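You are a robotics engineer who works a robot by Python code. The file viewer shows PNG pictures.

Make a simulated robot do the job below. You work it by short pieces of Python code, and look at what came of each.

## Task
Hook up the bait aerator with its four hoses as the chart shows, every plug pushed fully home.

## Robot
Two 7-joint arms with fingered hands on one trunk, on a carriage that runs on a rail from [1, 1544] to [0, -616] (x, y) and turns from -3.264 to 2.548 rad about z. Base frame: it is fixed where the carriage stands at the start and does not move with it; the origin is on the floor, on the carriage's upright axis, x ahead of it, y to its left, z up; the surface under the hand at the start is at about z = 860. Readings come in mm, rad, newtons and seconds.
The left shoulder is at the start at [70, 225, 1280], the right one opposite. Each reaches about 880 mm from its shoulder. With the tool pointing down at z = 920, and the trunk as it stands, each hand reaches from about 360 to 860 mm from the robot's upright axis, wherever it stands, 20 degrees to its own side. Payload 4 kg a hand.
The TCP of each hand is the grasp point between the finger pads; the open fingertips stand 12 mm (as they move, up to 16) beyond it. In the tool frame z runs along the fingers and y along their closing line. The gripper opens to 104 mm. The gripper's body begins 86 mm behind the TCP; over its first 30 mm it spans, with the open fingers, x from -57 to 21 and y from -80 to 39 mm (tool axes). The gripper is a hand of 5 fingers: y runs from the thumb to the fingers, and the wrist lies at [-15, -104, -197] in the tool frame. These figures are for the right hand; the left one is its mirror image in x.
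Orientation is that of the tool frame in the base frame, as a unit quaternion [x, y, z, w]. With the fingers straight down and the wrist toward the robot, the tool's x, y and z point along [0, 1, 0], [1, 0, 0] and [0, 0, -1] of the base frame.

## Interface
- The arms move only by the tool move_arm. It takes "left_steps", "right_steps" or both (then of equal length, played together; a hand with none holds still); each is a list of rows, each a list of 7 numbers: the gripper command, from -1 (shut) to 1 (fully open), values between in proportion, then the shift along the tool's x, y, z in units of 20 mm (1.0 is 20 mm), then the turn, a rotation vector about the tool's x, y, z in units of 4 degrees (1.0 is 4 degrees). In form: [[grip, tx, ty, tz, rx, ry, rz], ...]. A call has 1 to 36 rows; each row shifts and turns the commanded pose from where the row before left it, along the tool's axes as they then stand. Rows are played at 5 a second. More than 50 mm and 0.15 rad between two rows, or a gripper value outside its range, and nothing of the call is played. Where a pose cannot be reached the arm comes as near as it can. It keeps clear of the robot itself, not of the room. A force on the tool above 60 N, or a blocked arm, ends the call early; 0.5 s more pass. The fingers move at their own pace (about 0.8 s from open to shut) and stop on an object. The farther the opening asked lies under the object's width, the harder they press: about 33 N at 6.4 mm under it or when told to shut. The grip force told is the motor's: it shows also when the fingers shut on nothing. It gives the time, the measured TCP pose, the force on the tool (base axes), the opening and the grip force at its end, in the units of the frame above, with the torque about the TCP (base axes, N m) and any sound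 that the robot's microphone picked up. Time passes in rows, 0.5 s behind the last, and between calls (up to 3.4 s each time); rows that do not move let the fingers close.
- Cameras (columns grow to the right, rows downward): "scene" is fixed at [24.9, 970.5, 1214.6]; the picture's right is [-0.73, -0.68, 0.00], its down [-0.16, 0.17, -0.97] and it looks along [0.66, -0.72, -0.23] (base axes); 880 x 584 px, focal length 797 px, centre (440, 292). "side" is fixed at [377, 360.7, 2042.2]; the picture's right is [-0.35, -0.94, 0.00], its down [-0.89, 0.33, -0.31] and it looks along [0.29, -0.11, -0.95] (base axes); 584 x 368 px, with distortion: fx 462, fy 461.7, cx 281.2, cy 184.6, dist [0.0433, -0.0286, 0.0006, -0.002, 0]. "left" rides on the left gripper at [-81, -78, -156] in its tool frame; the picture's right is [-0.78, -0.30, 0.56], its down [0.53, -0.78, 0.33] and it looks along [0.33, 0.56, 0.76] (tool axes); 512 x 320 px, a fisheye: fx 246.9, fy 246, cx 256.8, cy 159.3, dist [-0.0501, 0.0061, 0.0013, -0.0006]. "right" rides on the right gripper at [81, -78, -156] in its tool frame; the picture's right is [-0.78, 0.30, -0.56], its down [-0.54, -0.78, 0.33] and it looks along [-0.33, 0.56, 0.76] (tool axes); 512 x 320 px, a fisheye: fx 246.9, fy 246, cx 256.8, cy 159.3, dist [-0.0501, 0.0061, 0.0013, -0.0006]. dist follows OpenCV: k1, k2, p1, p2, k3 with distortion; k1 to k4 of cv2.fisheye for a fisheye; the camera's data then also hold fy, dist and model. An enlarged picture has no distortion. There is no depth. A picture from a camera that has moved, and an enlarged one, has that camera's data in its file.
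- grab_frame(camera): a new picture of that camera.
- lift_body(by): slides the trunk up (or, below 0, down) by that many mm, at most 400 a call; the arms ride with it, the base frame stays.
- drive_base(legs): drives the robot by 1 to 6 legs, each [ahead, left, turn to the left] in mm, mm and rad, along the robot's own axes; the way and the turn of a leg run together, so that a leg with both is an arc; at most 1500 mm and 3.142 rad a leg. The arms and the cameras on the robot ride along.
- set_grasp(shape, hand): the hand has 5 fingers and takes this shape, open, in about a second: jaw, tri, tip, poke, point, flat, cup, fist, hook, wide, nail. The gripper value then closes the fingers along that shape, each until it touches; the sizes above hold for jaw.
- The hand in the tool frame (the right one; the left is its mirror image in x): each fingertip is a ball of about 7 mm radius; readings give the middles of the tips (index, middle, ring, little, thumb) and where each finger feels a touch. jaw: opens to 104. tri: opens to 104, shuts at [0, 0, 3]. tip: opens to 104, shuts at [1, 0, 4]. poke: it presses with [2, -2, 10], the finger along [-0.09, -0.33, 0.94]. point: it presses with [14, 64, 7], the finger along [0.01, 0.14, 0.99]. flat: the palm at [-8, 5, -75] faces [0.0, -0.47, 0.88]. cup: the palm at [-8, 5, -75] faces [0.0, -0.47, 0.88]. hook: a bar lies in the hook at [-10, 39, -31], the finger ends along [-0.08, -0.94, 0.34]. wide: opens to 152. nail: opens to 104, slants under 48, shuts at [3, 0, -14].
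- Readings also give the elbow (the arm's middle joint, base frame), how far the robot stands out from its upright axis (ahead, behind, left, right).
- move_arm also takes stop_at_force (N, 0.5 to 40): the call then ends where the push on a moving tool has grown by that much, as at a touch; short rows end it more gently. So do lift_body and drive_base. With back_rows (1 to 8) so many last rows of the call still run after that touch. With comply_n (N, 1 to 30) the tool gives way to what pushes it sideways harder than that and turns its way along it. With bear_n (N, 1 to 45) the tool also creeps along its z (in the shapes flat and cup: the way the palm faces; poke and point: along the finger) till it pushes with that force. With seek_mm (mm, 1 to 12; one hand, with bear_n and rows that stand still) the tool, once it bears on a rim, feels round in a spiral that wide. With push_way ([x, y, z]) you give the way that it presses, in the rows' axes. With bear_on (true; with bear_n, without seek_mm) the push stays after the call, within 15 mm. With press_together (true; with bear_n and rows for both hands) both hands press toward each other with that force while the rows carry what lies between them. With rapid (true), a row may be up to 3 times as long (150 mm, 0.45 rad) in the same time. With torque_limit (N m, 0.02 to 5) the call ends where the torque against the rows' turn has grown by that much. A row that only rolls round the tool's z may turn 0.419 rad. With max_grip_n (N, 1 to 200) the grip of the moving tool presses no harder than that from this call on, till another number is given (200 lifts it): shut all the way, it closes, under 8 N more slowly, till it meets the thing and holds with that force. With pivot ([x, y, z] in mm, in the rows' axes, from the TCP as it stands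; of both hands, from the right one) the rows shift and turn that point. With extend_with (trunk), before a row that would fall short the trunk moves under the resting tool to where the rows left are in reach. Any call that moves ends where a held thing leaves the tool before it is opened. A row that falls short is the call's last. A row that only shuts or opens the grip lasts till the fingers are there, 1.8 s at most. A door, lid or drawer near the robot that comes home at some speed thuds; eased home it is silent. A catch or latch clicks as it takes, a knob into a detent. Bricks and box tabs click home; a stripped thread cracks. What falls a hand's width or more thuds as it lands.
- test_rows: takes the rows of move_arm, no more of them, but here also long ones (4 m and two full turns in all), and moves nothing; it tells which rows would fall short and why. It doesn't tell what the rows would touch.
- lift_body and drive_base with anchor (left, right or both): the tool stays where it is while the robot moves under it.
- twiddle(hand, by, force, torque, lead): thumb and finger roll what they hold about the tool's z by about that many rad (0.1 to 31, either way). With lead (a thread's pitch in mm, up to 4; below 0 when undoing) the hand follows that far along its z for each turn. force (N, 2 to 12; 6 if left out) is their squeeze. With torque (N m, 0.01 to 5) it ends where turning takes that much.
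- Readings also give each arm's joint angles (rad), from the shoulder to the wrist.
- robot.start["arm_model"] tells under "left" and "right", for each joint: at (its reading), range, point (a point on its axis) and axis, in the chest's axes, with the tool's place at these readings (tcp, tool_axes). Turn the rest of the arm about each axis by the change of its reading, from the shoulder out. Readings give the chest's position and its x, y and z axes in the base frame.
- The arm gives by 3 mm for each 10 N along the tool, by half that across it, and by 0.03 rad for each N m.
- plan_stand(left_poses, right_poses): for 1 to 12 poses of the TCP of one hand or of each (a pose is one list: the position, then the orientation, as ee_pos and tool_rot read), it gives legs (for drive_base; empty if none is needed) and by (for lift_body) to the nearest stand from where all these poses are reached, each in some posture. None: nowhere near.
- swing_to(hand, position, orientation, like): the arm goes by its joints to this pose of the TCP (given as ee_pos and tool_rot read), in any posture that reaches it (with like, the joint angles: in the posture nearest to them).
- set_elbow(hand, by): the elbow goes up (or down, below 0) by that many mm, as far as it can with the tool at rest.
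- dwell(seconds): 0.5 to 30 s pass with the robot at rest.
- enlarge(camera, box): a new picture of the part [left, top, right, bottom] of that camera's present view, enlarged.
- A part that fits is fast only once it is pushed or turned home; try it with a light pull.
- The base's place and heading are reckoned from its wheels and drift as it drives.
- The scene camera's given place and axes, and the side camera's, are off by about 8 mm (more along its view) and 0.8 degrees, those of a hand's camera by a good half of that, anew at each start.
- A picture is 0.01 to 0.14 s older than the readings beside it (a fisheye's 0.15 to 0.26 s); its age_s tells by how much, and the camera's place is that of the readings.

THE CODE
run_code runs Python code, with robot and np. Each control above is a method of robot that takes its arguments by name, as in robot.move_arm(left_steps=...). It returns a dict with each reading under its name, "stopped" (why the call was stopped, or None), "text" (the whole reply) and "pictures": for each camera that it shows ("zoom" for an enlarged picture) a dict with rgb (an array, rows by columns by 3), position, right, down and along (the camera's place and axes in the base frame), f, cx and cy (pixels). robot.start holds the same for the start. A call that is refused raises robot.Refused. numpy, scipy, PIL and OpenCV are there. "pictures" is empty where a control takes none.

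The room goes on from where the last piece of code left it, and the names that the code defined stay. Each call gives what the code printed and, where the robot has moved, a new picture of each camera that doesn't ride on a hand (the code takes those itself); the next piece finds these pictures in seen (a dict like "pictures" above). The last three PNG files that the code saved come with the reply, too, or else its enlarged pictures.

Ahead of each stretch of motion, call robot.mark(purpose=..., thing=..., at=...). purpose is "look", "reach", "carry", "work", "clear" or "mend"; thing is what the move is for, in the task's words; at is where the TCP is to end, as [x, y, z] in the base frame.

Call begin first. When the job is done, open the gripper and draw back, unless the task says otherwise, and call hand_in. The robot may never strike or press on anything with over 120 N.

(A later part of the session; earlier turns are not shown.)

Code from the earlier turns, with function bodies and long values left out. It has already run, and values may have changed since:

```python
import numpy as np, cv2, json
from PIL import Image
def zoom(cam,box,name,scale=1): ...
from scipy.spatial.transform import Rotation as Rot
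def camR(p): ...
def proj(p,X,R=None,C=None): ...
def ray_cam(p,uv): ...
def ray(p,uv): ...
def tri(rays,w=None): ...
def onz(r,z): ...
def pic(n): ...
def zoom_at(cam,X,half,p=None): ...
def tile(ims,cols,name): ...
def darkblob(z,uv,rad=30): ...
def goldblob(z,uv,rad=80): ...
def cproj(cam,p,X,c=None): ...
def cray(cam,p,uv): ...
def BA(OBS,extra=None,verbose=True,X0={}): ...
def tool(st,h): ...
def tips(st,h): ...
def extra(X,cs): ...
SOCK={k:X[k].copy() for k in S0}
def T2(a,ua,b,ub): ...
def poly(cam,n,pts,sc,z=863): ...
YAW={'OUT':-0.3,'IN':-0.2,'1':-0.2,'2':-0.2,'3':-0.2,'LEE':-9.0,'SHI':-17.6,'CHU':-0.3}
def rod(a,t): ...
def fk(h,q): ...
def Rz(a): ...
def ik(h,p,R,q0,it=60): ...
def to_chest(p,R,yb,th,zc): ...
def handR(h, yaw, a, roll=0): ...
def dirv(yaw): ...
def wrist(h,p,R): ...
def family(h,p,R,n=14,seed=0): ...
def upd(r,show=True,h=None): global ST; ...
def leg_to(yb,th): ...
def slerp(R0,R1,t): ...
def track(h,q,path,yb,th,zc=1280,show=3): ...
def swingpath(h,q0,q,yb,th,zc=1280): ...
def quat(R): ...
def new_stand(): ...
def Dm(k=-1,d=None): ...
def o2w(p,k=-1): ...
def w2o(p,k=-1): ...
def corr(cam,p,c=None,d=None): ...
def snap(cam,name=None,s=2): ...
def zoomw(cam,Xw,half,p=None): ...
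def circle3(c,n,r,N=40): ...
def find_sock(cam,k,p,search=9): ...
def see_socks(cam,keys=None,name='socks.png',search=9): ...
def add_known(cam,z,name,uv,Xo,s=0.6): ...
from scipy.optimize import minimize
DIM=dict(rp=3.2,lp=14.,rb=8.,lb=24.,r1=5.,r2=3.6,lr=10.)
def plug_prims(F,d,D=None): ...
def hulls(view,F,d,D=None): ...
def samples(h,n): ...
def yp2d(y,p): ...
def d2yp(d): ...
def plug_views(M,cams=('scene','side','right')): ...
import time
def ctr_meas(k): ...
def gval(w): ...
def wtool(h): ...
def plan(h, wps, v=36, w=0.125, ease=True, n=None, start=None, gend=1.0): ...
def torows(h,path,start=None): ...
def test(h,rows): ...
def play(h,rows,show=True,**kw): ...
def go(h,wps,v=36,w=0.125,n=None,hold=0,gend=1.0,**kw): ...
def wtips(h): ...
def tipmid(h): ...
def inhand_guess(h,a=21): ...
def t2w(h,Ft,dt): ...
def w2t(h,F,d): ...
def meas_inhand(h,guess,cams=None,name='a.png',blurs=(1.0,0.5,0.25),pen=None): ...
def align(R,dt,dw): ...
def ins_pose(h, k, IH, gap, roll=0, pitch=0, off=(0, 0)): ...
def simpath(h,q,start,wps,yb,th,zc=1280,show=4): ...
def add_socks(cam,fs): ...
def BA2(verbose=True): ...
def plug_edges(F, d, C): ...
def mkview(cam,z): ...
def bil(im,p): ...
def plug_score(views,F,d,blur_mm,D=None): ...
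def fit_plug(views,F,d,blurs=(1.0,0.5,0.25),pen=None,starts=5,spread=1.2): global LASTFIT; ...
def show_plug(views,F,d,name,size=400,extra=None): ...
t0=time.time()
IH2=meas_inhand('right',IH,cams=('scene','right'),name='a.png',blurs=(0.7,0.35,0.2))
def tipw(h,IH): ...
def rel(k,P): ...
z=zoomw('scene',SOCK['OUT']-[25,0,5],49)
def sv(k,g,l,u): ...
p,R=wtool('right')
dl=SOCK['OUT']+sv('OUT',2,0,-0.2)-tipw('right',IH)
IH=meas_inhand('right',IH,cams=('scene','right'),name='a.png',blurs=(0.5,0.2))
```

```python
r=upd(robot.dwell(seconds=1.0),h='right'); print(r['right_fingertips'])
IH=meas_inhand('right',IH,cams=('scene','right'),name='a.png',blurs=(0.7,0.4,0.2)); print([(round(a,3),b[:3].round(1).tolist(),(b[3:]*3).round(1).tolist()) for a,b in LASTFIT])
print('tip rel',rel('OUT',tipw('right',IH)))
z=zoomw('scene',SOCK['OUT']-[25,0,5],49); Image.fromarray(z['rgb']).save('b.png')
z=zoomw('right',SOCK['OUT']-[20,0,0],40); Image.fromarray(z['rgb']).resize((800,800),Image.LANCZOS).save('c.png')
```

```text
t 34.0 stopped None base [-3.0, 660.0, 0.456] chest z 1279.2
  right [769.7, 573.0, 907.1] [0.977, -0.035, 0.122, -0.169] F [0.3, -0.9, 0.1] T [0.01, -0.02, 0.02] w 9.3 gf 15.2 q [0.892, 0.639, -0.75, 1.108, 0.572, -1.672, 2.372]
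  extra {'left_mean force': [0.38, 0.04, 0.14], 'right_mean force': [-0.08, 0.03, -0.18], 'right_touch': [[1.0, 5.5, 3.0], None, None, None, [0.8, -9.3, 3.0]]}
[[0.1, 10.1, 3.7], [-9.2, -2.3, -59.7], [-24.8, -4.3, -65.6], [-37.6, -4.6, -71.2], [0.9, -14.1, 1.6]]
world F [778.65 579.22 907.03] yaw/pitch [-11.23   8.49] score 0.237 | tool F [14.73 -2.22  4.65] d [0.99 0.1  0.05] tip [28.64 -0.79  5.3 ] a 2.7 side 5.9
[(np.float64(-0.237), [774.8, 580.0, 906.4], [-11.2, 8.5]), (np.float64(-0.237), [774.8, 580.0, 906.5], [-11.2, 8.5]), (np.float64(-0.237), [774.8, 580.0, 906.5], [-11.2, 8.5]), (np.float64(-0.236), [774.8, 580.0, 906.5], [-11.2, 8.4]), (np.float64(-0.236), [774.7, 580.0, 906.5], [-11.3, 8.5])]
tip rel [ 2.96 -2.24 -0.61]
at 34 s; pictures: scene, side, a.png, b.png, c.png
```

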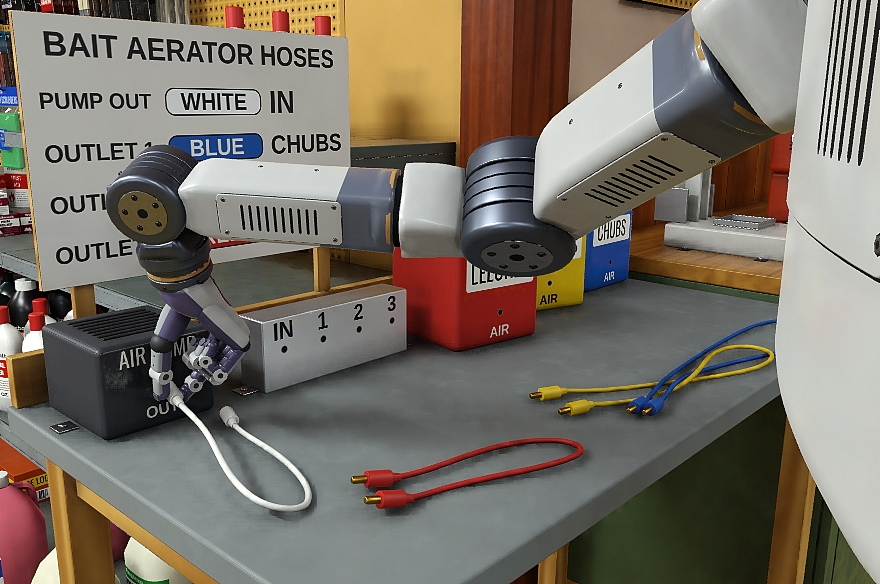

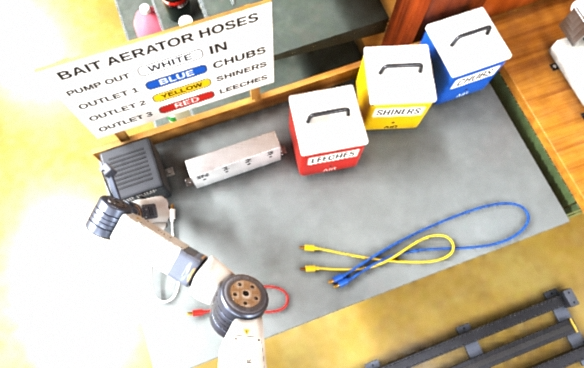

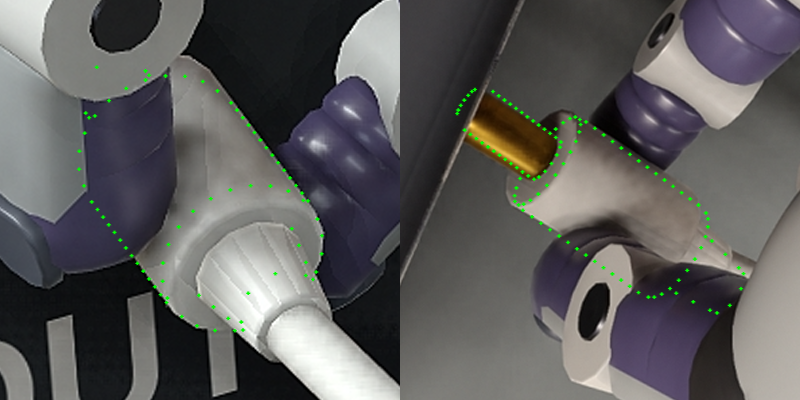

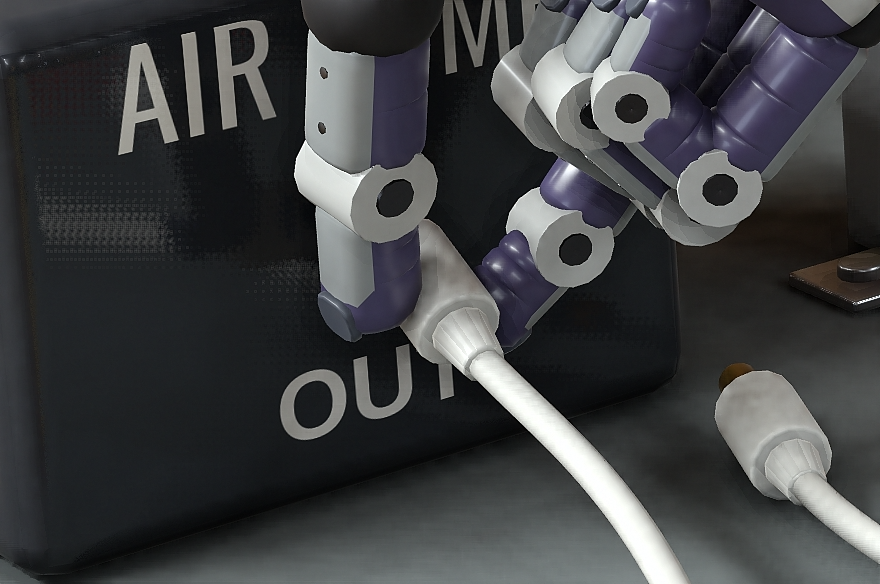

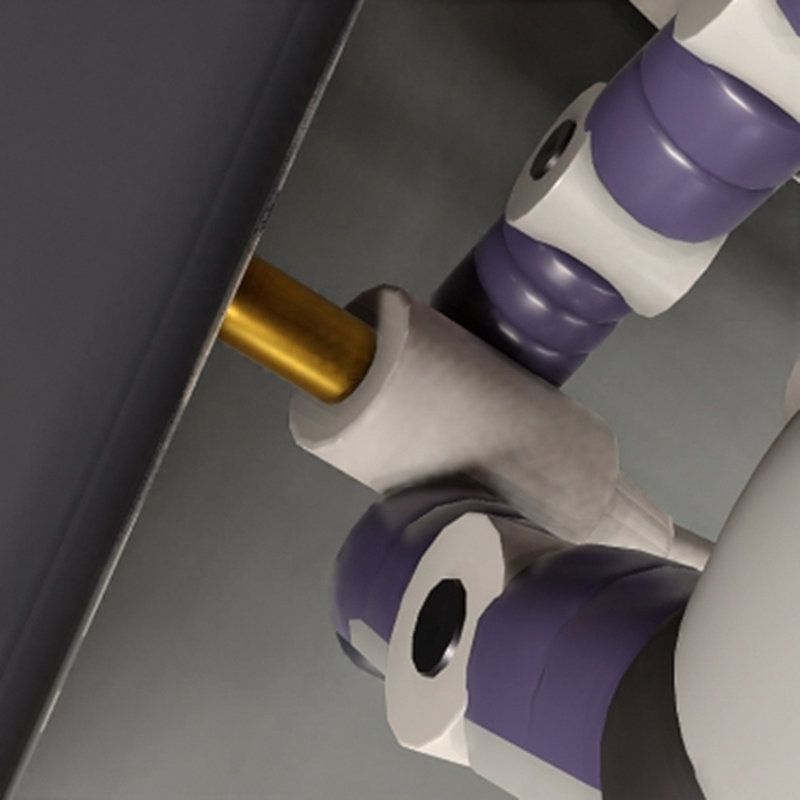

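```python
def fit_plug(views,F,d,blurs=(0.7,0.35,0.2),pen=None,starts=5,spread=1.2,N=1500,sp=(1.3,1.3,1.3,1.7,2.2)):
    def un(x): dd=yp2d(*(x[3:]*3)); return x[:3]+dd*10,dd
    x0=np.r_[F-d*10,d2yp(d)/3]; rs=np.random.RandomState(1); res=[]
    cost=lambda x,b:-plug_score(views,*un(x),b)+(pen(*un(x)) if pen else 0)
    # cross-entropy search, then local polish of the best few
    pool=[]; m=x0; S=np.diag(np.array(sp)**2)
    for it in range(4):
        xs=rs.multivariate_normal(m,S,N//4); c=np.array([cost(x,blurs[0]) for x in xs]); pool+=list(zip(c,map(tuple,xs)))
        el=xs[np.argsort(c)[:N//32]]; m=el.mean(0); S=np.cov(el.T)*1.3+np.eye(5)*0.02
    pool.sort(); ch=[]
    for c,x in pool:
        x=np.array(x)
        if all(np.abs(x-y).max()>0.8 for y in ch): ch.append(x)
        if len(ch)>=starts: break
    for x in ch:
        for b in blurs[1:]:
            s=minimize(cost,x,args=(b,),method='Nelder-Mead',options=dict(initial_simplex=np.vstack([x,x+np.eye(5)*b*1.5]),xatol=0.03,fatol=2e-4,maxfev=200)); x=s.x
        res.append((s.fun,x))
    res.sort(key=lambda a:a[0]); global LASTFIT; LASTFIT=res
    return (*un(res[0][1]),-res[0][0])
def fits(): print('   ',[(round(float(a),3),b[:3].round(1).tolist(),(b[3:]*3).round(1).tolist()) for a,b in LASTFIT[:4]])
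F,d=t2w('right',*IH); M=F-14*d; d=yp2d(-11,13); 
IH=meas_inhand('right',w2t('right',M+15*d,d),cams=('scene','right'),name='a.png',blurs=(0.6,0.35,0.2)); fits()
print('tip rel',rel('OUT',tipw('right',IH)))
```

```text
world F [778.59 579.26 906.92] yaw/pitch [-11.     8.38] score 0.242 | tool F [14.65 -2.22  4.75] d [0.99 0.1  0.05] tip [28.56 -0.83  5.45] a 2.9 side 5.7
    [(-0.242, [768.9, 581.2, 905.5], [-11.0, 8.4]), (-0.241, [768.9, 581.2, 905.5], [-11.0, 8.4]), (-0.24, [768.8, 581.1, 905.4], [-10.9, 8.3]), (-0.239, [768.8, 581.1, 905.3], [-10.9, 7.9])]
tip rel [ 3.   -2.14 -0.75]
at 34 s; pictures: a.png
```

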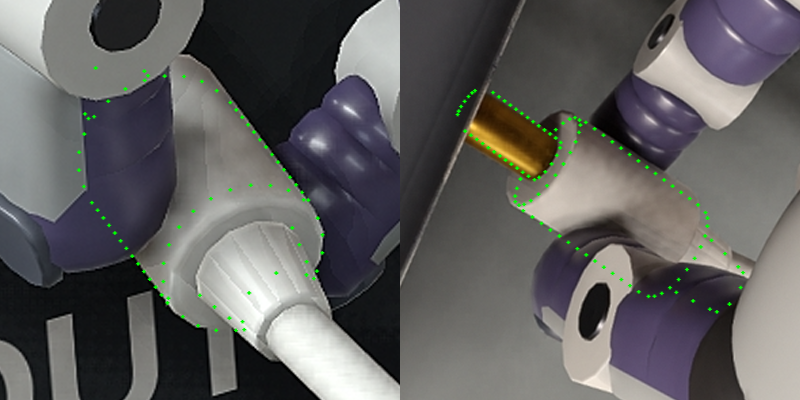

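```python
def fit_sep(vs,F,d,sp=(1.2,1.2,1.2,1.5,1.8),N=1000,wdir=None):
    M0=F-d*10; out=[]
    for v in vs:
        u=(M0-v[2])/np.linalg.norm(M0-v[2])
        F1,d1,sc=fit_plug([v],F,d,(0.5,0.3,0.15),pen=lambda F_,d_:0.01*((F_-10*d_-M0)@u)**2,starts=4,N=N,sp=sp); out.append((F1,d1,sc)); print('  view',F1-10*d1,d2yp(d1),round(sc,3)); 
    return out
F,d=t2w('right',*IH); M=F-10*d; d=yp2d(-11,14); F=M+10*d; vs=plug_views(F-6*d,('scene','right'))
out=fit_sep(vs,F,d)
tile([show_plug([v],o[0],o[1],None,450)[0] for v,o in zip(vs,out)],2,'a.png')
M,e=tri([(v[2],(o[0]-10*o[1]-v[2])/np.linalg.norm(o[0]-10*o[1]-v[2])) for v,o in zip(vs,out)]); print(M,e)
```

```text
view [768.79 580.85 905.2 ] [-12.73   7.2 ] 0.286
  view [770.62 580.26 905.19] [-6.01 21.53] 0.23
[770.44 580.11 904.53] [np.float64(0.1175048680020187), np.float64(0.1175048680020628)]
at 34 s; pictures: a.png
```

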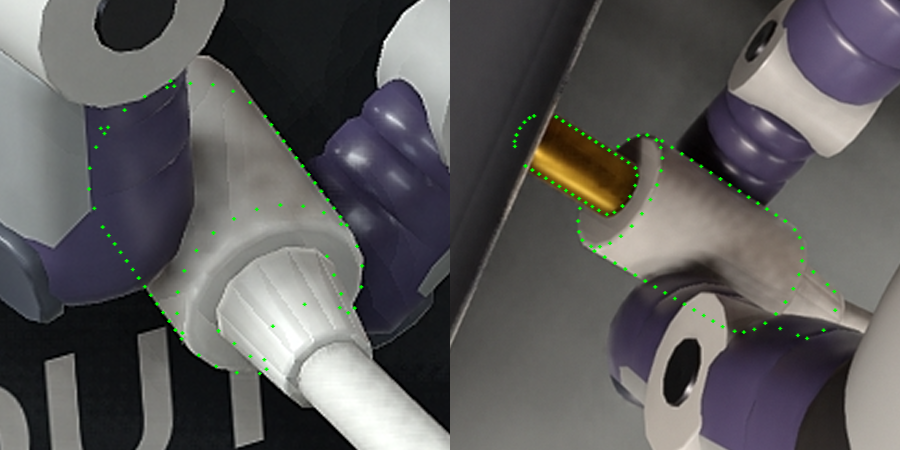

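```python
def mkview(cam,z):
    R,C=corr(cam,z); lab=cv2.cvtColor(z['rgb'].astype(np.float32)/255,cv2.COLOR_RGB2Lab)
    hsv=cv2.cvtColor(z['rgb'],cv2.COLOR_RGB2HSV)
    pur=((hsv[...,0]>120)&(hsv[...,0]<150)&(hsv[...,1]>45)).astype(np.float32)
    lab[...,0]=np.sqrt(np.maximum(lab[...,0],0))*9
    return (z,R,C,np.dstack([lab,pur]),{})
def plug_score(views,F,d,blur_mm,D=None):
    tot=0
    for v in views:
        z,R,C,lab,cache=v
        if blur_mm not in cache:
            ppm=z['f']/((F-C)@R)[2]; sg=max(0.8,blur_mm*ppm); cache[blur_mm]=(cv2.GaussianBlur(lab,(0,0),sg),sg)
        im,sg=cache[blur_mm]; P,T=plug_edges(F,d,C); n=len(P); uv=proj(z,np.vstack([P,P+T*0.1,P+0.8*(F+d*np.clip((P-F)@d,-33,12)[:,None]-P)/np.maximum(np.linalg.norm(F+d*((P-F)@d)[:,None]-P,axis=1),1)[:,None]]),R,C)-.5
        p=uv[:n]; t=uv[n:2*n]-p; t/=np.linalg.norm(t,axis=1)[:,None]+1e-9; nn=t[:,::-1]*[1,-1]
        val=bil(im,np.vstack([p+nn*sg,p-nn*sg,p+t*sg,p-t*sg,uv[2*n:]])); g=np.linalg.norm(val[:n,:3]-val[n:2*n,:3],axis=1); g2=np.linalg.norm(val[2*n:3*n,:3]-val[3*n:4*n,:3],axis=1)
        g=np.maximum(g-g2,0); tot+=(g/(g+4)*(1-val[4*n:,3])).mean()
    return tot/len(views)
vs=[mkview(c,v[0]) for c,v in zip(('scene','right'),vs)]
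d=yp2d(-6,21); F=M+10*d
F2,d2,sc=fit_plug(vs,F,d,(0.45,0.3,0.15),N=800,sp=(0.8,0.8,0.8,1,1.3)); fits(); show_plug(vs,F2,d2,'a.png',500); print(rel('OUT',F2+14*d2))
```

```text
[(-0.383, [770.6, 580.5, 905.9], [-6.8, 18.4]), (-0.377, [769.7, 580.9, 905.7], [-9.1, 13.4]), (-0.375, [770.5, 580.7, 906.0], [-8.1, 16.1]), (-0.372, [770.7, 580.7, 906.2], [-7.7, 17.1])]
[ 1.96 -0.95  3.77]
at 34 s; pictures: a.png
```

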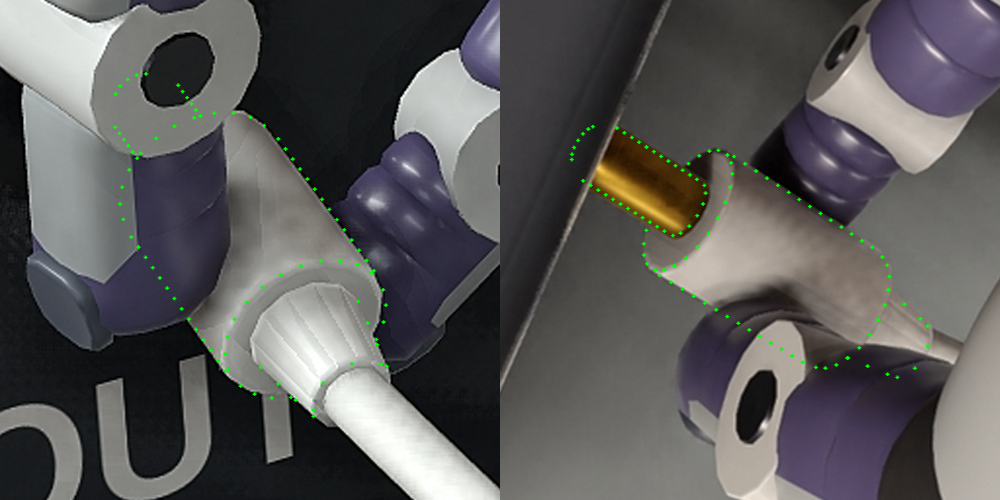

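```python
IH=w2t('right',F2,d2)
def meas_inhand(h,guess,cams=None,name='a.png',sp=(1,1,1,1.3,1.8),N=1200,k=None,size=450):
    F,d=t2w(h,*guess); vs=plug_views(F-d*6,cams or ('scene',h))
    F2,d2,sc=fit_plug(vs,F,d,(0.5,0.3,0.15),N=N,sp=sp,starts=4); Ft,dt=w2t(h,F2,d2)
    print('world F',F2,'yaw/pitch',d2yp(d2),'score',round(sc,3),'| tool F',Ft,'a',np.degrees(np.arctan2(dt[2],abs(dt[0]))).round(1),'side',np.degrees(np.arcsin(dt[1])).round(1)); fits()
    if k: print('TIP rel (gap,left,up)',rel(k,F2+14*d2),'pinch rel',rel(k,tipmid(h)))
    show_plug(vs,F2,d2,name,size); return Ft,dt
p,R=wtool('right'); dl=sv('OUT',-0.3,0.8,-3.9)
r=go('right',[(p+dl,R,-1)],n=2,hold=1)
IH=meas_inhand('right',IH,k='OUT')
```

```text
t 34.7 stopped None base [-3.0, 660.0, 0.456] chest z 1279.2
  right [771.0, 574.7, 903.4] [0.977, -0.035, 0.122, -0.169] F [-1.1, -0.4, 0.6] T [-0.05, -0.01, 0.01] w 9.3 gf 14.9 q [0.89, 0.634, -0.752, 1.096, 0.569, -1.663, 2.37]
  extra {'right_touch': [[0.9, 4.7, 3.9], None, None, None, [1.8, -9.2, 2.0]], "right joints allow a turn about the tool's z of": [0.873, -3.665]}
  world [764.47 578.98 903.48] tips [[0.1, 10.1, 3.7], [-0.3, -13.4, 1.9]]
world F [780.86 579.56 904.32] yaw/pitch [-8.72 13.73] score 0.348 | tool F [15.99 -1.31  3.54] a -1.3 side 1.7
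    [(-0.348, [771.3, 581.0, 901.9], [-8.7, 13.7]), (-0.308, [770.4, 581.3, 901.4], [-10.2, 7.8]), (-0.303, [770.0, 581.3, 901.5], [-10.9, 7.3]), (-0.299, [770.4, 581.2, 901.6], [-10.5, 8.7])]
TIP rel (gap,left,up) [ 0.89 -1.25 -2.07] pinch rel [30.09  2.54 -8.24]
at 35 s; pictures: scene, side, a.png
```

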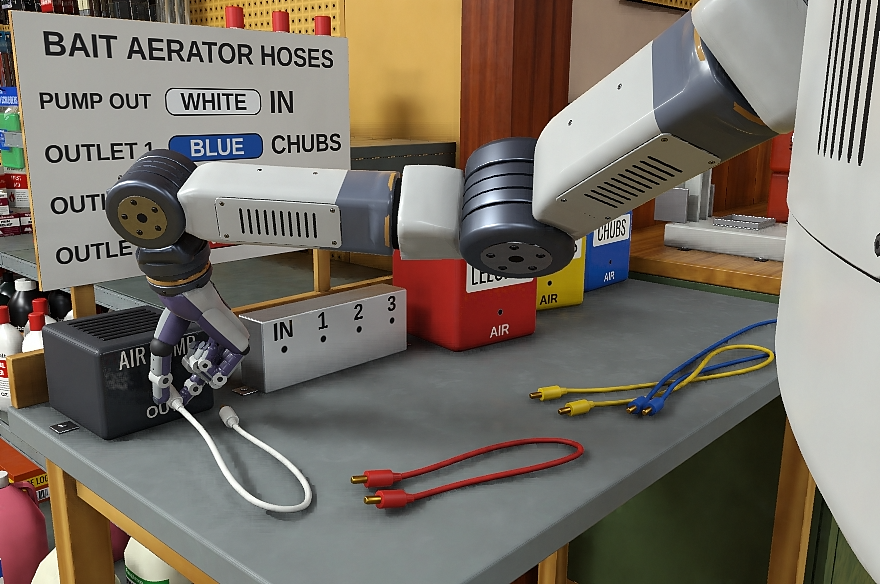

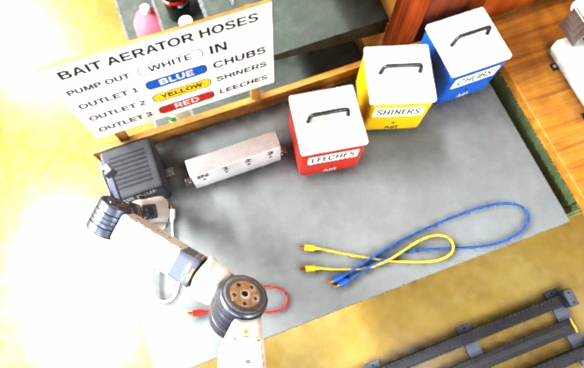

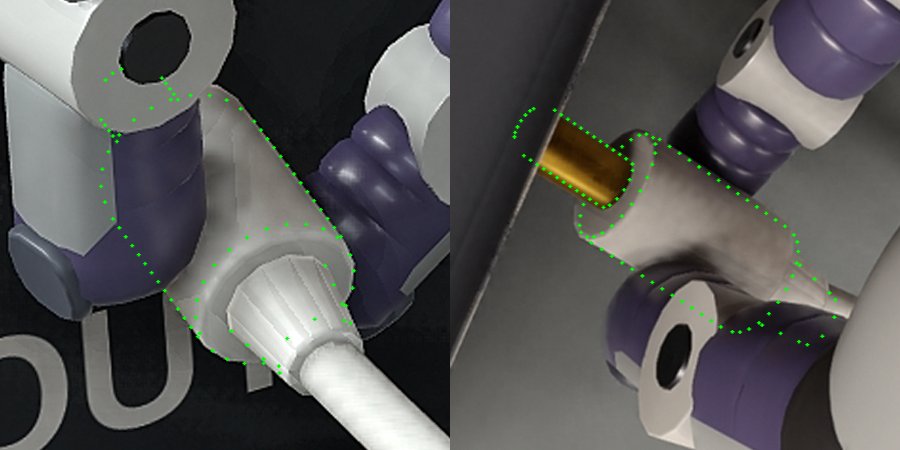

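```python
def fit_plug(views,F,d,blurs=(0.5,0.3,0.15),pen=None,starts=4,N=1200,sp=(1,1,1,1.3,1.8),pitches=(-6,0,6)):
    def un(x): dd=yp2d(*(x[3:5]*3)); return x[:3]+dd*10,dd
    x0=np.r_[F-d*10,d2yp(d)/3]; rs=np.random.RandomState(1); res=[]
    cost=lambda x,b:-plug_score(views,*un(x),b)+(pen(*un(x)) if pen else 0)
    pool=[]; m=x0; S=np.diag(np.array(sp)**2)
    for it in range(4):
        xs=rs.multivariate_normal(m,S,N//4); c=np.array([cost(x,blurs[0]) for x in xs]); pool+=list(zip(c,map(tuple,xs)))
        el=xs[np.argsort(c)[:N//32]]; m=el.mean(0); S=np.cov(el.T)*1.3+np.eye(5)*0.02
    pool.sort(); b0=np.array(pool[0][1]); ch=[x0,b0]+[b0+[0,0,0,dp/9,dp/3] for dp in(-5,4,8)]
    for x in ch:
        for b in blurs[1:]:
            s=minimize(cost,x,args=(b,),method='Nelder-Mead',options=dict(initial_simplex=np.vstack([x,x+np.eye(5)*b*1.5]),xatol=0.03,fatol=2e-4,maxfev=220)); x=s.x
        res.append((s.fun,x))
    res.sort(key=lambda a:a[0]); global LASTFIT; LASTFIT=res
    return (*un(res[0][1]),-res[0][0])
F,d=t2w('right',*IH); M=F-10*d; d=yp2d(-6.5,19.5)
IH=meas_inhand('right',w2t('right',M+10*d,d),k='OUT')
IHh=meas_inhand('right',IH,k='OUT',cams=('right',),name='b.png',sp=(0.6,0.6,0.3,1,1))
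```

```text
world F [781.58 579.54 904.9 ] yaw/pitch [-5.75 18.9 ] score 0.376 | tool F [16.82 -1.51  3.18] a -5.2 side -2.8
    [(-0.376, [772.2, 580.5, 901.7], [-5.7, 18.9]), (-0.353, [771.3, 580.9, 901.5], [-8.2, 14.5]), (-0.351, [771.1, 580.9, 901.3], [-8.5, 12.9]), (-0.304, [770.4, 581.2, 901.1], [-9.8, 7.4])]
TIP rel (gap,left,up) [ 0.43 -0.53 -0.27] pinch rel [30.09  2.54 -8.24]
world F [781.68 579.7  906.56] yaw/pitch [-5.46 21.37] score 0.409 | tool F [17.27 -2.23  1.75] a -7.4 side -3.9
    [(-0.409, [772.4, 580.6, 902.9], [-5.5, 21.4]), (-0.406, [772.3, 580.4, 901.9], [-5.0, 21.4]), (-0.405, [772.2, 580.5, 901.8], [-5.4, 20.3]), (-0.402, [772.1, 580.4, 901.5], [-5.6, 19.6])]
TIP rel (gap,left,up) [ 0.54 -0.28  1.95] pinch rel [30.09  2.54 -8.24]
at 35 s; pictures: a.png, b.png
```

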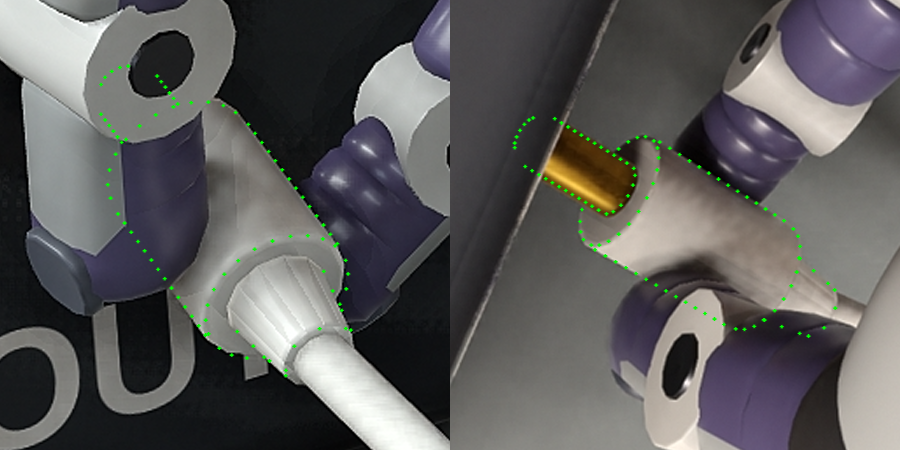

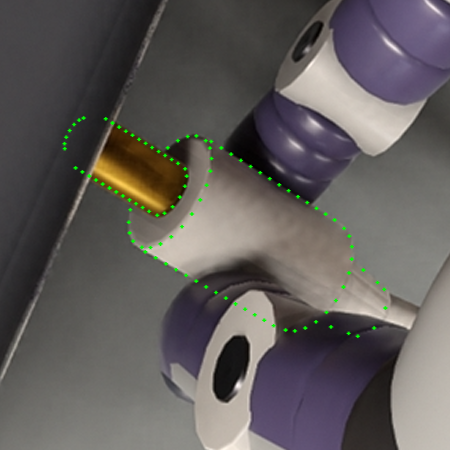

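```python
def steps(h,k,L,g=-1):
    p,R=wtool(h); return [[g]+[float(x) for x in R.T@sv(k,-a,b,c)/20]+[0,0,0] for a,b,c in L]   # (forward,left,up) in mm
L=[(1,0,0.1)]*3+[(0.7,-0.5,2.0)]*5
r=play('right',steps('right','OUT',L),stop_at_force=6)
print(r['text'][:300])
F,d=t2w('right',*IH); M=F-15*d; d=yp2d(-2,6)
IH=meas_inhand('right',w2t('right',M+15*d,d),k='OUT',sp=(1,1,1,1.5,2.5))
```

```text
t 37.2 stopped stopped in row 8 (right hand): the force on the tool changed by as much as was asked; the commanded pose now lies on the row's line, as far along as the tool got base [-3.0, 660.0, 0.456] chest z 1279.2
  right [774.6, 573.2, 906.5] [0.978, -0.036, 0.119, -0.169] F [-1.2, 0.3, -1.5] T [0.0, 0.01, 0.01] w 7.5 gf 31.5 q [0.906, 0.625, -0.75, 1.068, 0.567, -1.665, 2.351]
  extra {'right_touch': [[1.1, 6.3, 4.3], None, None, None, [-0.1, -8.2, 1.2]], "right joints allow a turn about the tool's z of": [0.873, -2.094], 'stopped in row 8 (right hand)': "the force on the tool changed by as much as was asked; the commanded pose now lies on the row's line, as far along as the tool got"}
  world [768.06 577.47 906.58] tips [[0.1, 10.1, 3.7], [-0.1, -13.3, 2.4]]
time_s: 37.2
left_ee_pos: [260.9, 1143.4, 1180.7]
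left_tool_rot: [0.529, 0.848, 0.0, -0.001]
left_ft_force: [1.0, 0.0, -0.3]
left_torque: [0.03, -0.01, 0.01]
left_grip_width: 103.4
left_grip_force: 0.1
left_shape: jaw
left_fingertips: [[-6.3, 58.2, 2.8], [10.0, 58.9, 3.2], [27.9, 60.3, -0.1], [42.8,
world F [783.74 579.39 906.24] yaw/pitch [-5.74 10.74] score 0.332 | tool F [14.9  -2.19  4.78] a 2.2 side -0.1
    [(-0.332, [774.0, 580.4, 904.4], [-5.7, 10.7]), (-0.331, [774.0, 580.4, 904.5], [-5.4, 11.2]), (-0.331, [774.7, 580.2, 904.3], [-5.5, 11.2]), (-0.324, [773.2, 580.6, 904.3], [-7.9, 6.5])]
TIP rel (gap,left,up) [-2.24 -0.72 -0.86] pinch rel [26.34  1.08 -5.37]
at 37 s; pictures: scene, side, a.png
```

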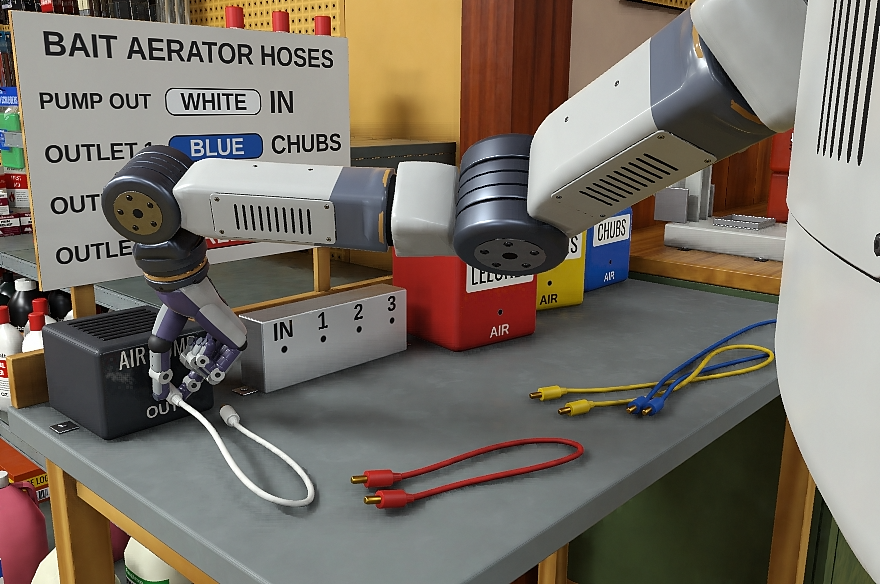

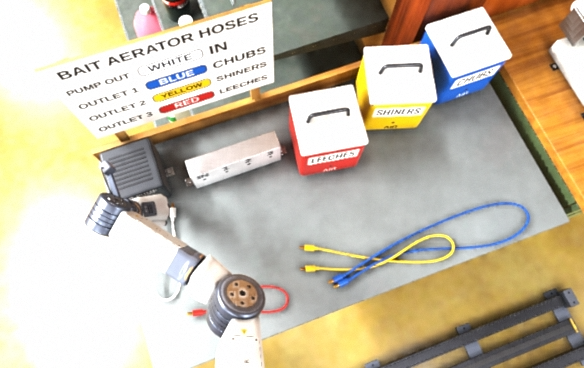

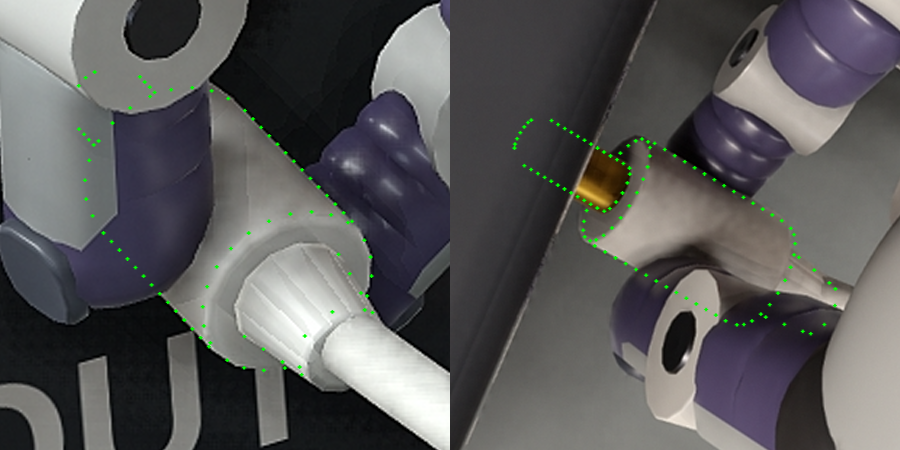

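```python
def pway(h,k): p,R=wtool(h); return [float(x) for x in R.T@dirv(YAW[k])]
L=[(0,-0.4,1.3)]*4+[(0,0,0)]*4
r=play('right',steps('right','OUT',L),bear_n=4,push_way=pway('right','OUT'))
print(rel('OUT',tipmid('right')))
F,d=t2w('right',*IH); M=F-15*d; d=yp2d(-2,3)
IH=meas_inhand('right',w2t('right',M+15*d,d),k='OUT',sp=(1,1,1,1.5,2.5))
```

```text
t 38.9 stopped None base [-3.0, 660.0, 0.456] chest z 1277.5
  right [776.2, 571.3, 910.8] [0.977, -0.035, 0.119, -0.172] F [-2.9, 0.7, -4.7] T [-0.04, 0.06, 0.0] w 7.0 gf 32.8 q [0.906, 0.632, -0.744, 1.08, 0.572, -1.67, 2.347]
  extra {'left_mean force': [-0.13, 0.17, 0.07], 'right_mean force': [-3.09, 0.34, -4.71], 'right_touch': [[1.7, 7.1, 3.2], None, None, None, [-0.1, -8.7, 2.1]], "right joints allow a turn about the tool's z of": [0.873, -2.094]}
  world [769.66 575.57 910.88] tips [[0.1, 10.1, 3.7], [-0.4, -12.1, 1.8]]
[24.97 -1.45 -1.02]
world F [782.3  577.01 906.24] yaw/pitch [-9.38 -1.94] score 0.344 | tool F [11.06 -0.13  7.81] a 12.8 side 7.8
    [(-0.344, [772.4, 578.6, 906.6], [-9.4, -1.9]), (-0.341, [772.4, 578.6, 906.5], [-9.1, -2.6]), (-0.333, [773.2, 577.7, 905.8], [-4.8, 2.1]), (-0.327, [772.3, 578.4, 906.3], [-11.0, -4.4])]
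TIP rel (gap,left,up) [-0.93 -4.01 -3.94] pinch rel [24.97 -1.45 -1.02]
at 39 s; pictures: scene, side, a.png
```

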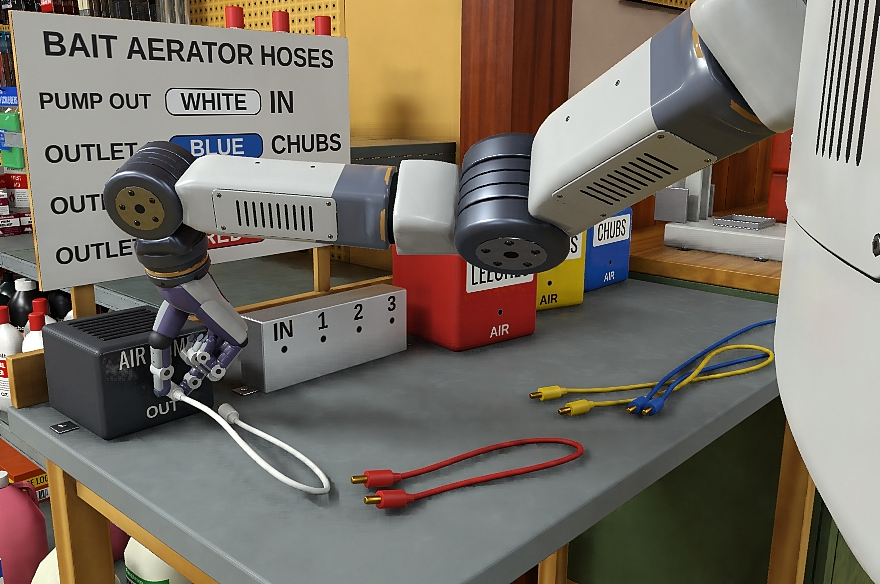

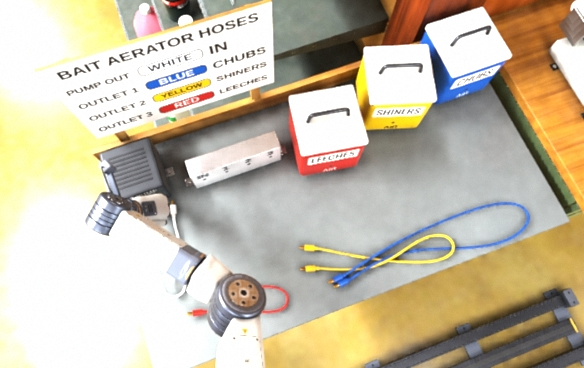

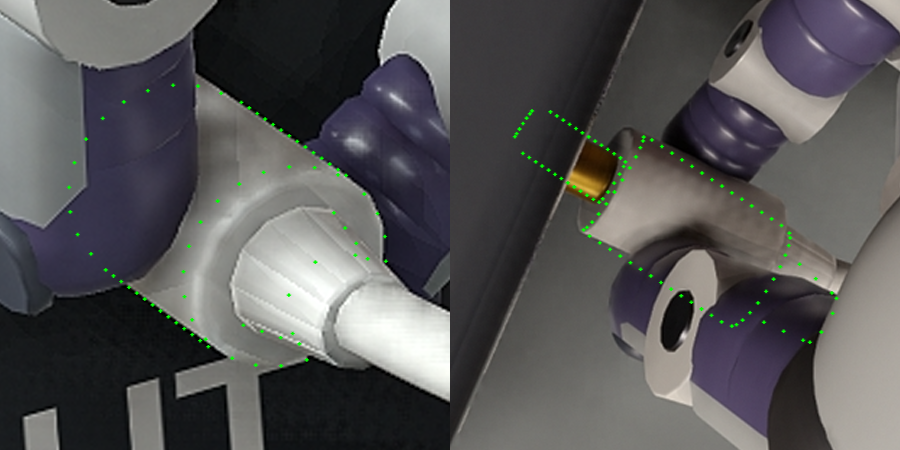

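```python
F,d=t2w('right',*IH); vs=plug_views(F-8*d,('scene','right','side'))
def crop(v,P,w_mm,size=700,gam=1.0):
    z,R,C=v[:3]; c=proj(z,P,R,C)[0]; sc=size/(w_mm*z['f']/((P-C)@R)[2]); A=np.array([[sc,0,size/2-(c[0]-.5)*sc],[0,sc,size/2-(c[1]-.5)*sc]])
    im=cv2.warpAffine(z['rgb'],A,(size,size),flags=cv2.INTER_CUBIC); im=((im/255.)**gam*255).astype(np.uint8)
    return im,(lambda uv:(np.array(uv,float)-size/2)/sc+c)
CR=[crop(v,F-10*d,60,700,0.8) for v in vs[:2]]
tile([c[0] for c in CR],2,'a.png')
M=F-10*d; d=yp2d(-3,7)
out=fit_sep(vs[1:2],M+10*d+[2,0,0],d) if False else None
F2,d2,sc=fit_plug(vs[1:2],M+10*d+[2,0,0],d,pen=lambda F_,d_:0.01*((F_-10*d_)[2]-906.5)**2); fits(); show_plug(vs,F2,d2,'b.png',450); print(rel('OUT',F2+14*d2))
```

```text
[(-0.316, [773.8, 577.3, 906.9], [-0.2, 7.4]), (-0.307, [772.4, 577.3, 906.5], [-1.9, -6.0]), (-0.306, [773.3, 577.3, 906.5], [-1.5, 3.9]), (-0.297, [772.9, 577.5, 906.5], [-3.8, -4.9])]
[-2.4  -1.56  0.24]
at 39 s; pictures: a.png, b.png
```

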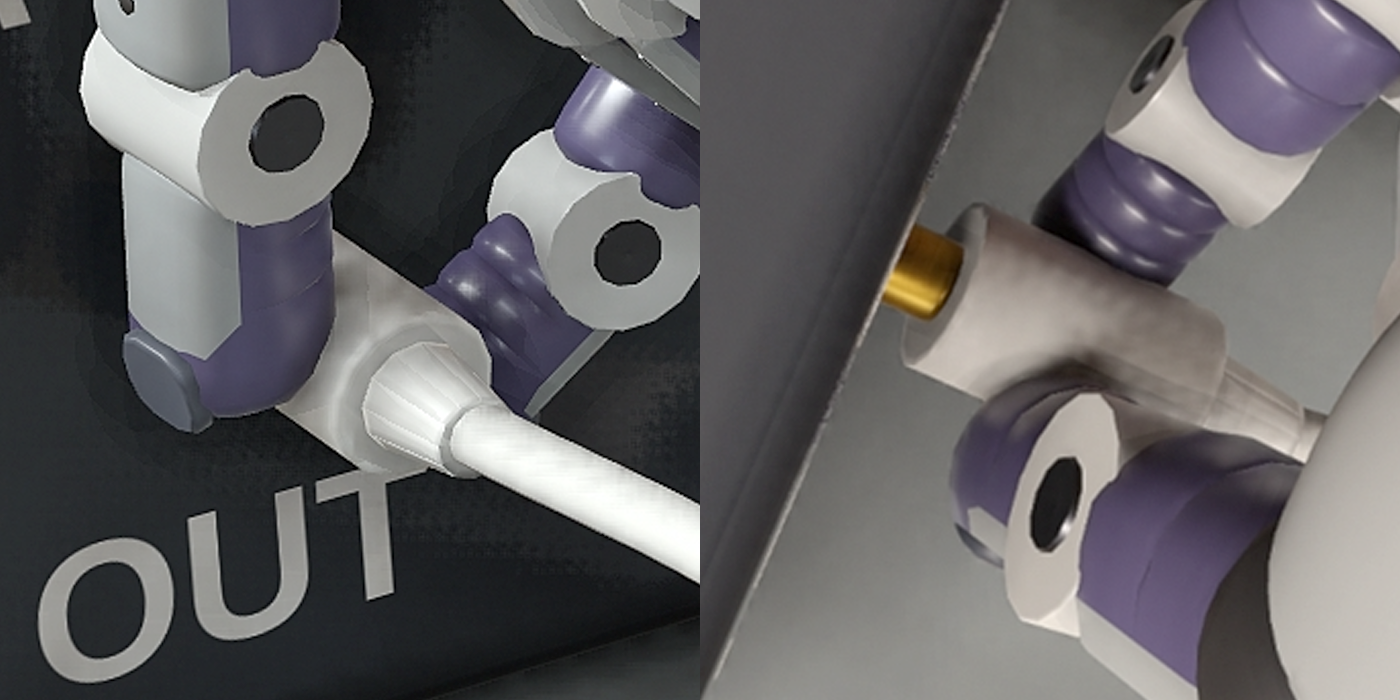

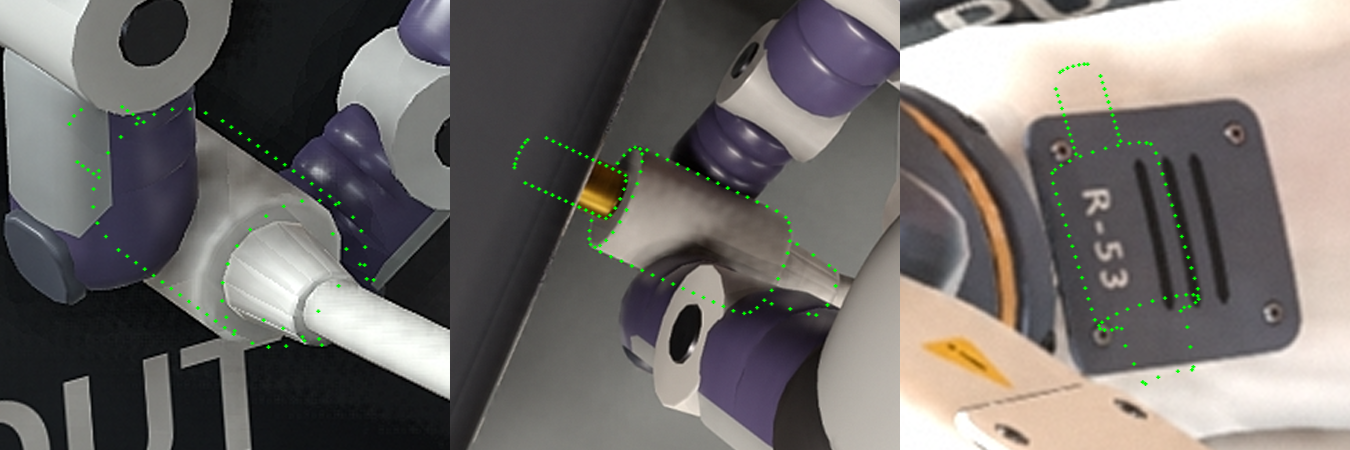

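```python
r=upd(robot.dwell(seconds=0.5),h='right'); print(r['right_fingertips'],rel('OUT',tipmid('right')))
F,d=F2,d2; vs=plug_views(F-8*d,('scene','right'))
CR=[crop(v,F-10*d,60,700,0.8) for v in vs[:2]]
tile([c[0] for c in CR],2,'a.png')
F2,d2,sc=fit_plug(vs[1:2],F,d,pen=lambda F_,d_:0.01*((F_-10*d_)[2]-906.5)**2); fits(); show_plug(vs,F2,d2,'b.png',450); print(rel('OUT',F2+14*d2))
```

```text
t 39.4 stopped None base [-3.0, 660.0, 0.456] chest z 1277.5
  right [776.2, 571.3, 910.8] [0.977, -0.035, 0.119, -0.172] F [-2.4, 1.0, -3.7] T [0.01, 0.1, 0.04] w 7.0 gf 32.9 q [0.906, 0.632, -0.744, 1.08, 0.572, -1.67, 2.347]
  extra {'left_mean force': [0.01, -0.12, 0.09], 'right_mean force': [-2.4, 0.91, -4.23], 'right_touch': [[0.6, 6.5, 3.5], None, None, None, [0.2, -8.2, 2.0]]}
[[0.1, 10.1, 3.7], [-9.2, -2.3, -59.7], [-24.8, -4.3, -65.6], [-37.6, -4.6, -71.2], [-0.4, -12.1, 1.8]] [24.97 -1.45 -1.02]
    [(-0.326, [773.8, 577.3, 906.7], [-0.4, 7.4]), (-0.322, [772.8, 577.3, 906.5], [-1.9, -1.4]), (-0.321, [773.6, 577.3, 906.4], [-0.4, 6.4]), (-0.312, [772.9, 577.4, 907.3], [-1.8, -1.3])]
[-2.41 -1.56  0.04]
at 39 s; pictures: scene, side, a.png, b.png
```

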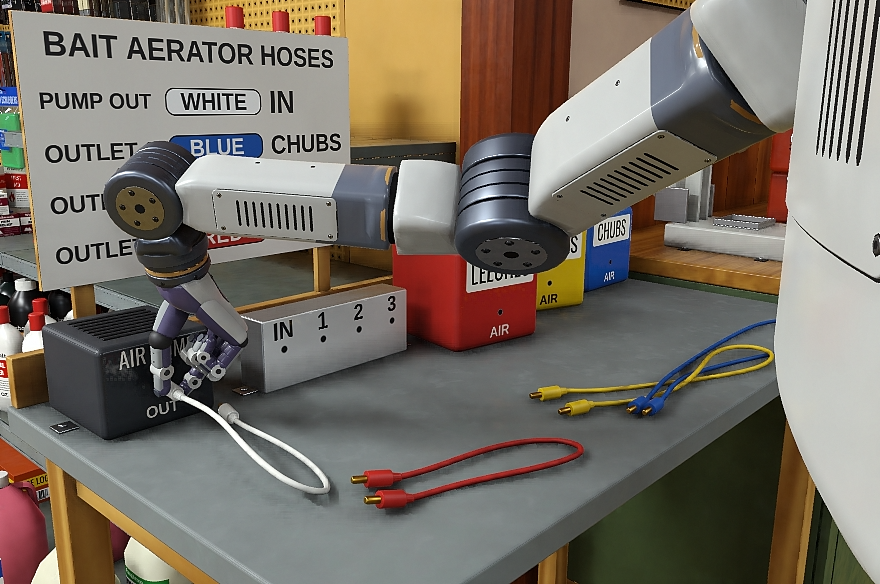

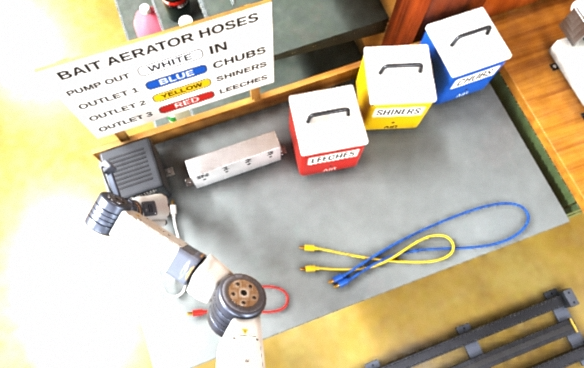

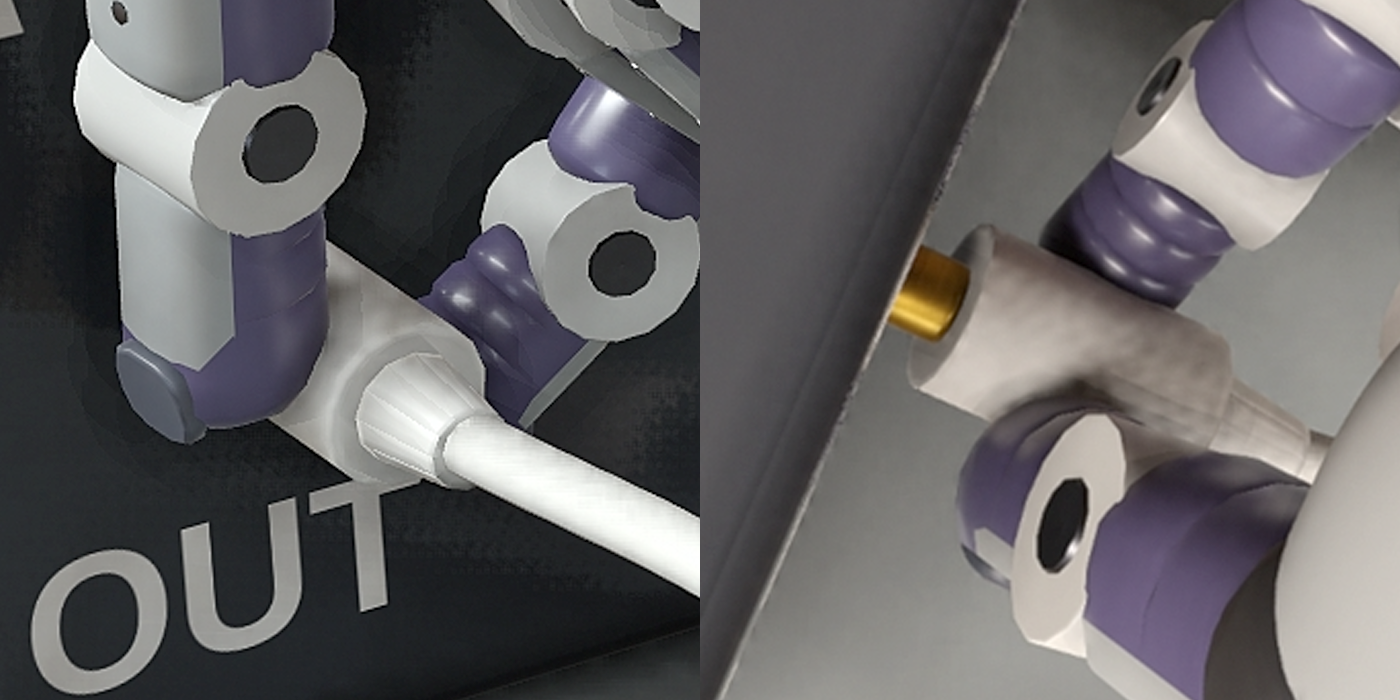

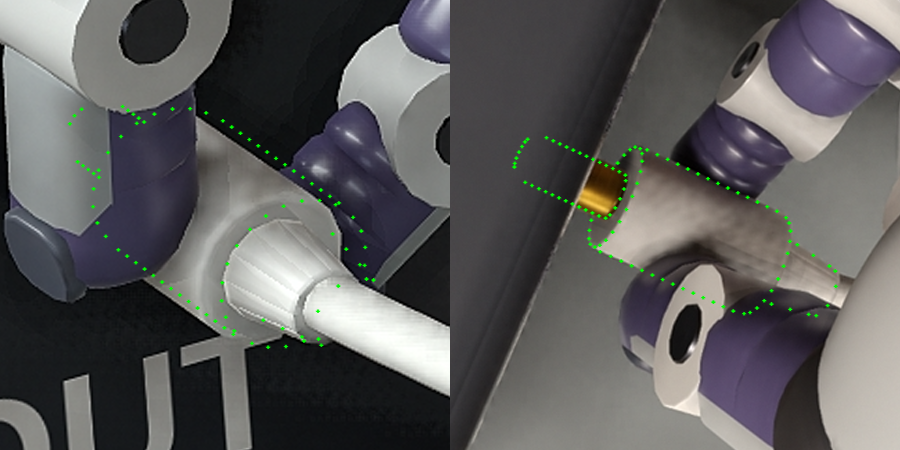

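```python
def pivot_rows(h,P,rotw,shiftw,n,g=-1):
    p,R=wtool(h); path=[]
    for i in range(1,n+1):
        Q=Rot.from_rotvec(np.array(rotw)*i/n).as_matrix(); path.append((P+Q@(p-P)+np.array(shiftw)*i/n,Q@R,g))
    return torows(h,path)
IH=w2t('right',F2,d2)
lat=np.cross([0,0,1.],dirv(YAW['OUT']))
rows=pivot_rows('right',tipw('right',IH),lat*np.radians(7),sv('OUT',0,0.3,-1.0),4)+[[-1,0,0,0,0,0,0]]*5
r=play('right',rows,bear_n=7,push_way=pway('right','OUT'))
print(rel('OUT',tipmid('right')),rel('OUT',tipw('right',IH)))
def look2(h,P,cams=None,w=70,name='a.png',size=600):
    vs=plug_views(P,cams or ('scene',h)); tile([crop(v,P,w,size,0.8)[0] for v in vs],len(vs),name); return vs
vs=look2('right',SOCK['OUT']+sv('OUT',15,0,0))
```

```text
t 41.6 stopped None base [-3.0, 660.0, 0.456] chest z 1277.5
  right [779.1, 571.6, 912.9] [0.983, -0.046, 0.06, -0.167] F [-3.8, 0.8, -4.1] T [0.02, 0.08, 0.06] w 7.0 gf 32.8 q [0.998, 0.567, -0.75, 0.888, 0.602, -1.716, 2.236]
  extra {'left_mean force': [0.06, 0.08, -0.33], 'right_mean force': [-3.5, 0.68, -3.61], 'right_touch': [[1.2, 7.3, 3.8], None, None, None, [0.5, -7.3, 2.1]], "right joints allow a turn about the tool's z of": [0.524, -1.92]}
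  world [772.56 575.86 912.98] tips [[0.1, 10.1, 3.7], [-0.4, -12.1, 1.8]]
[22.34 -1.15  1.02] [-4.97 -1.33 -1.23]
at 42 s; pictures: scene, side, a.png
```

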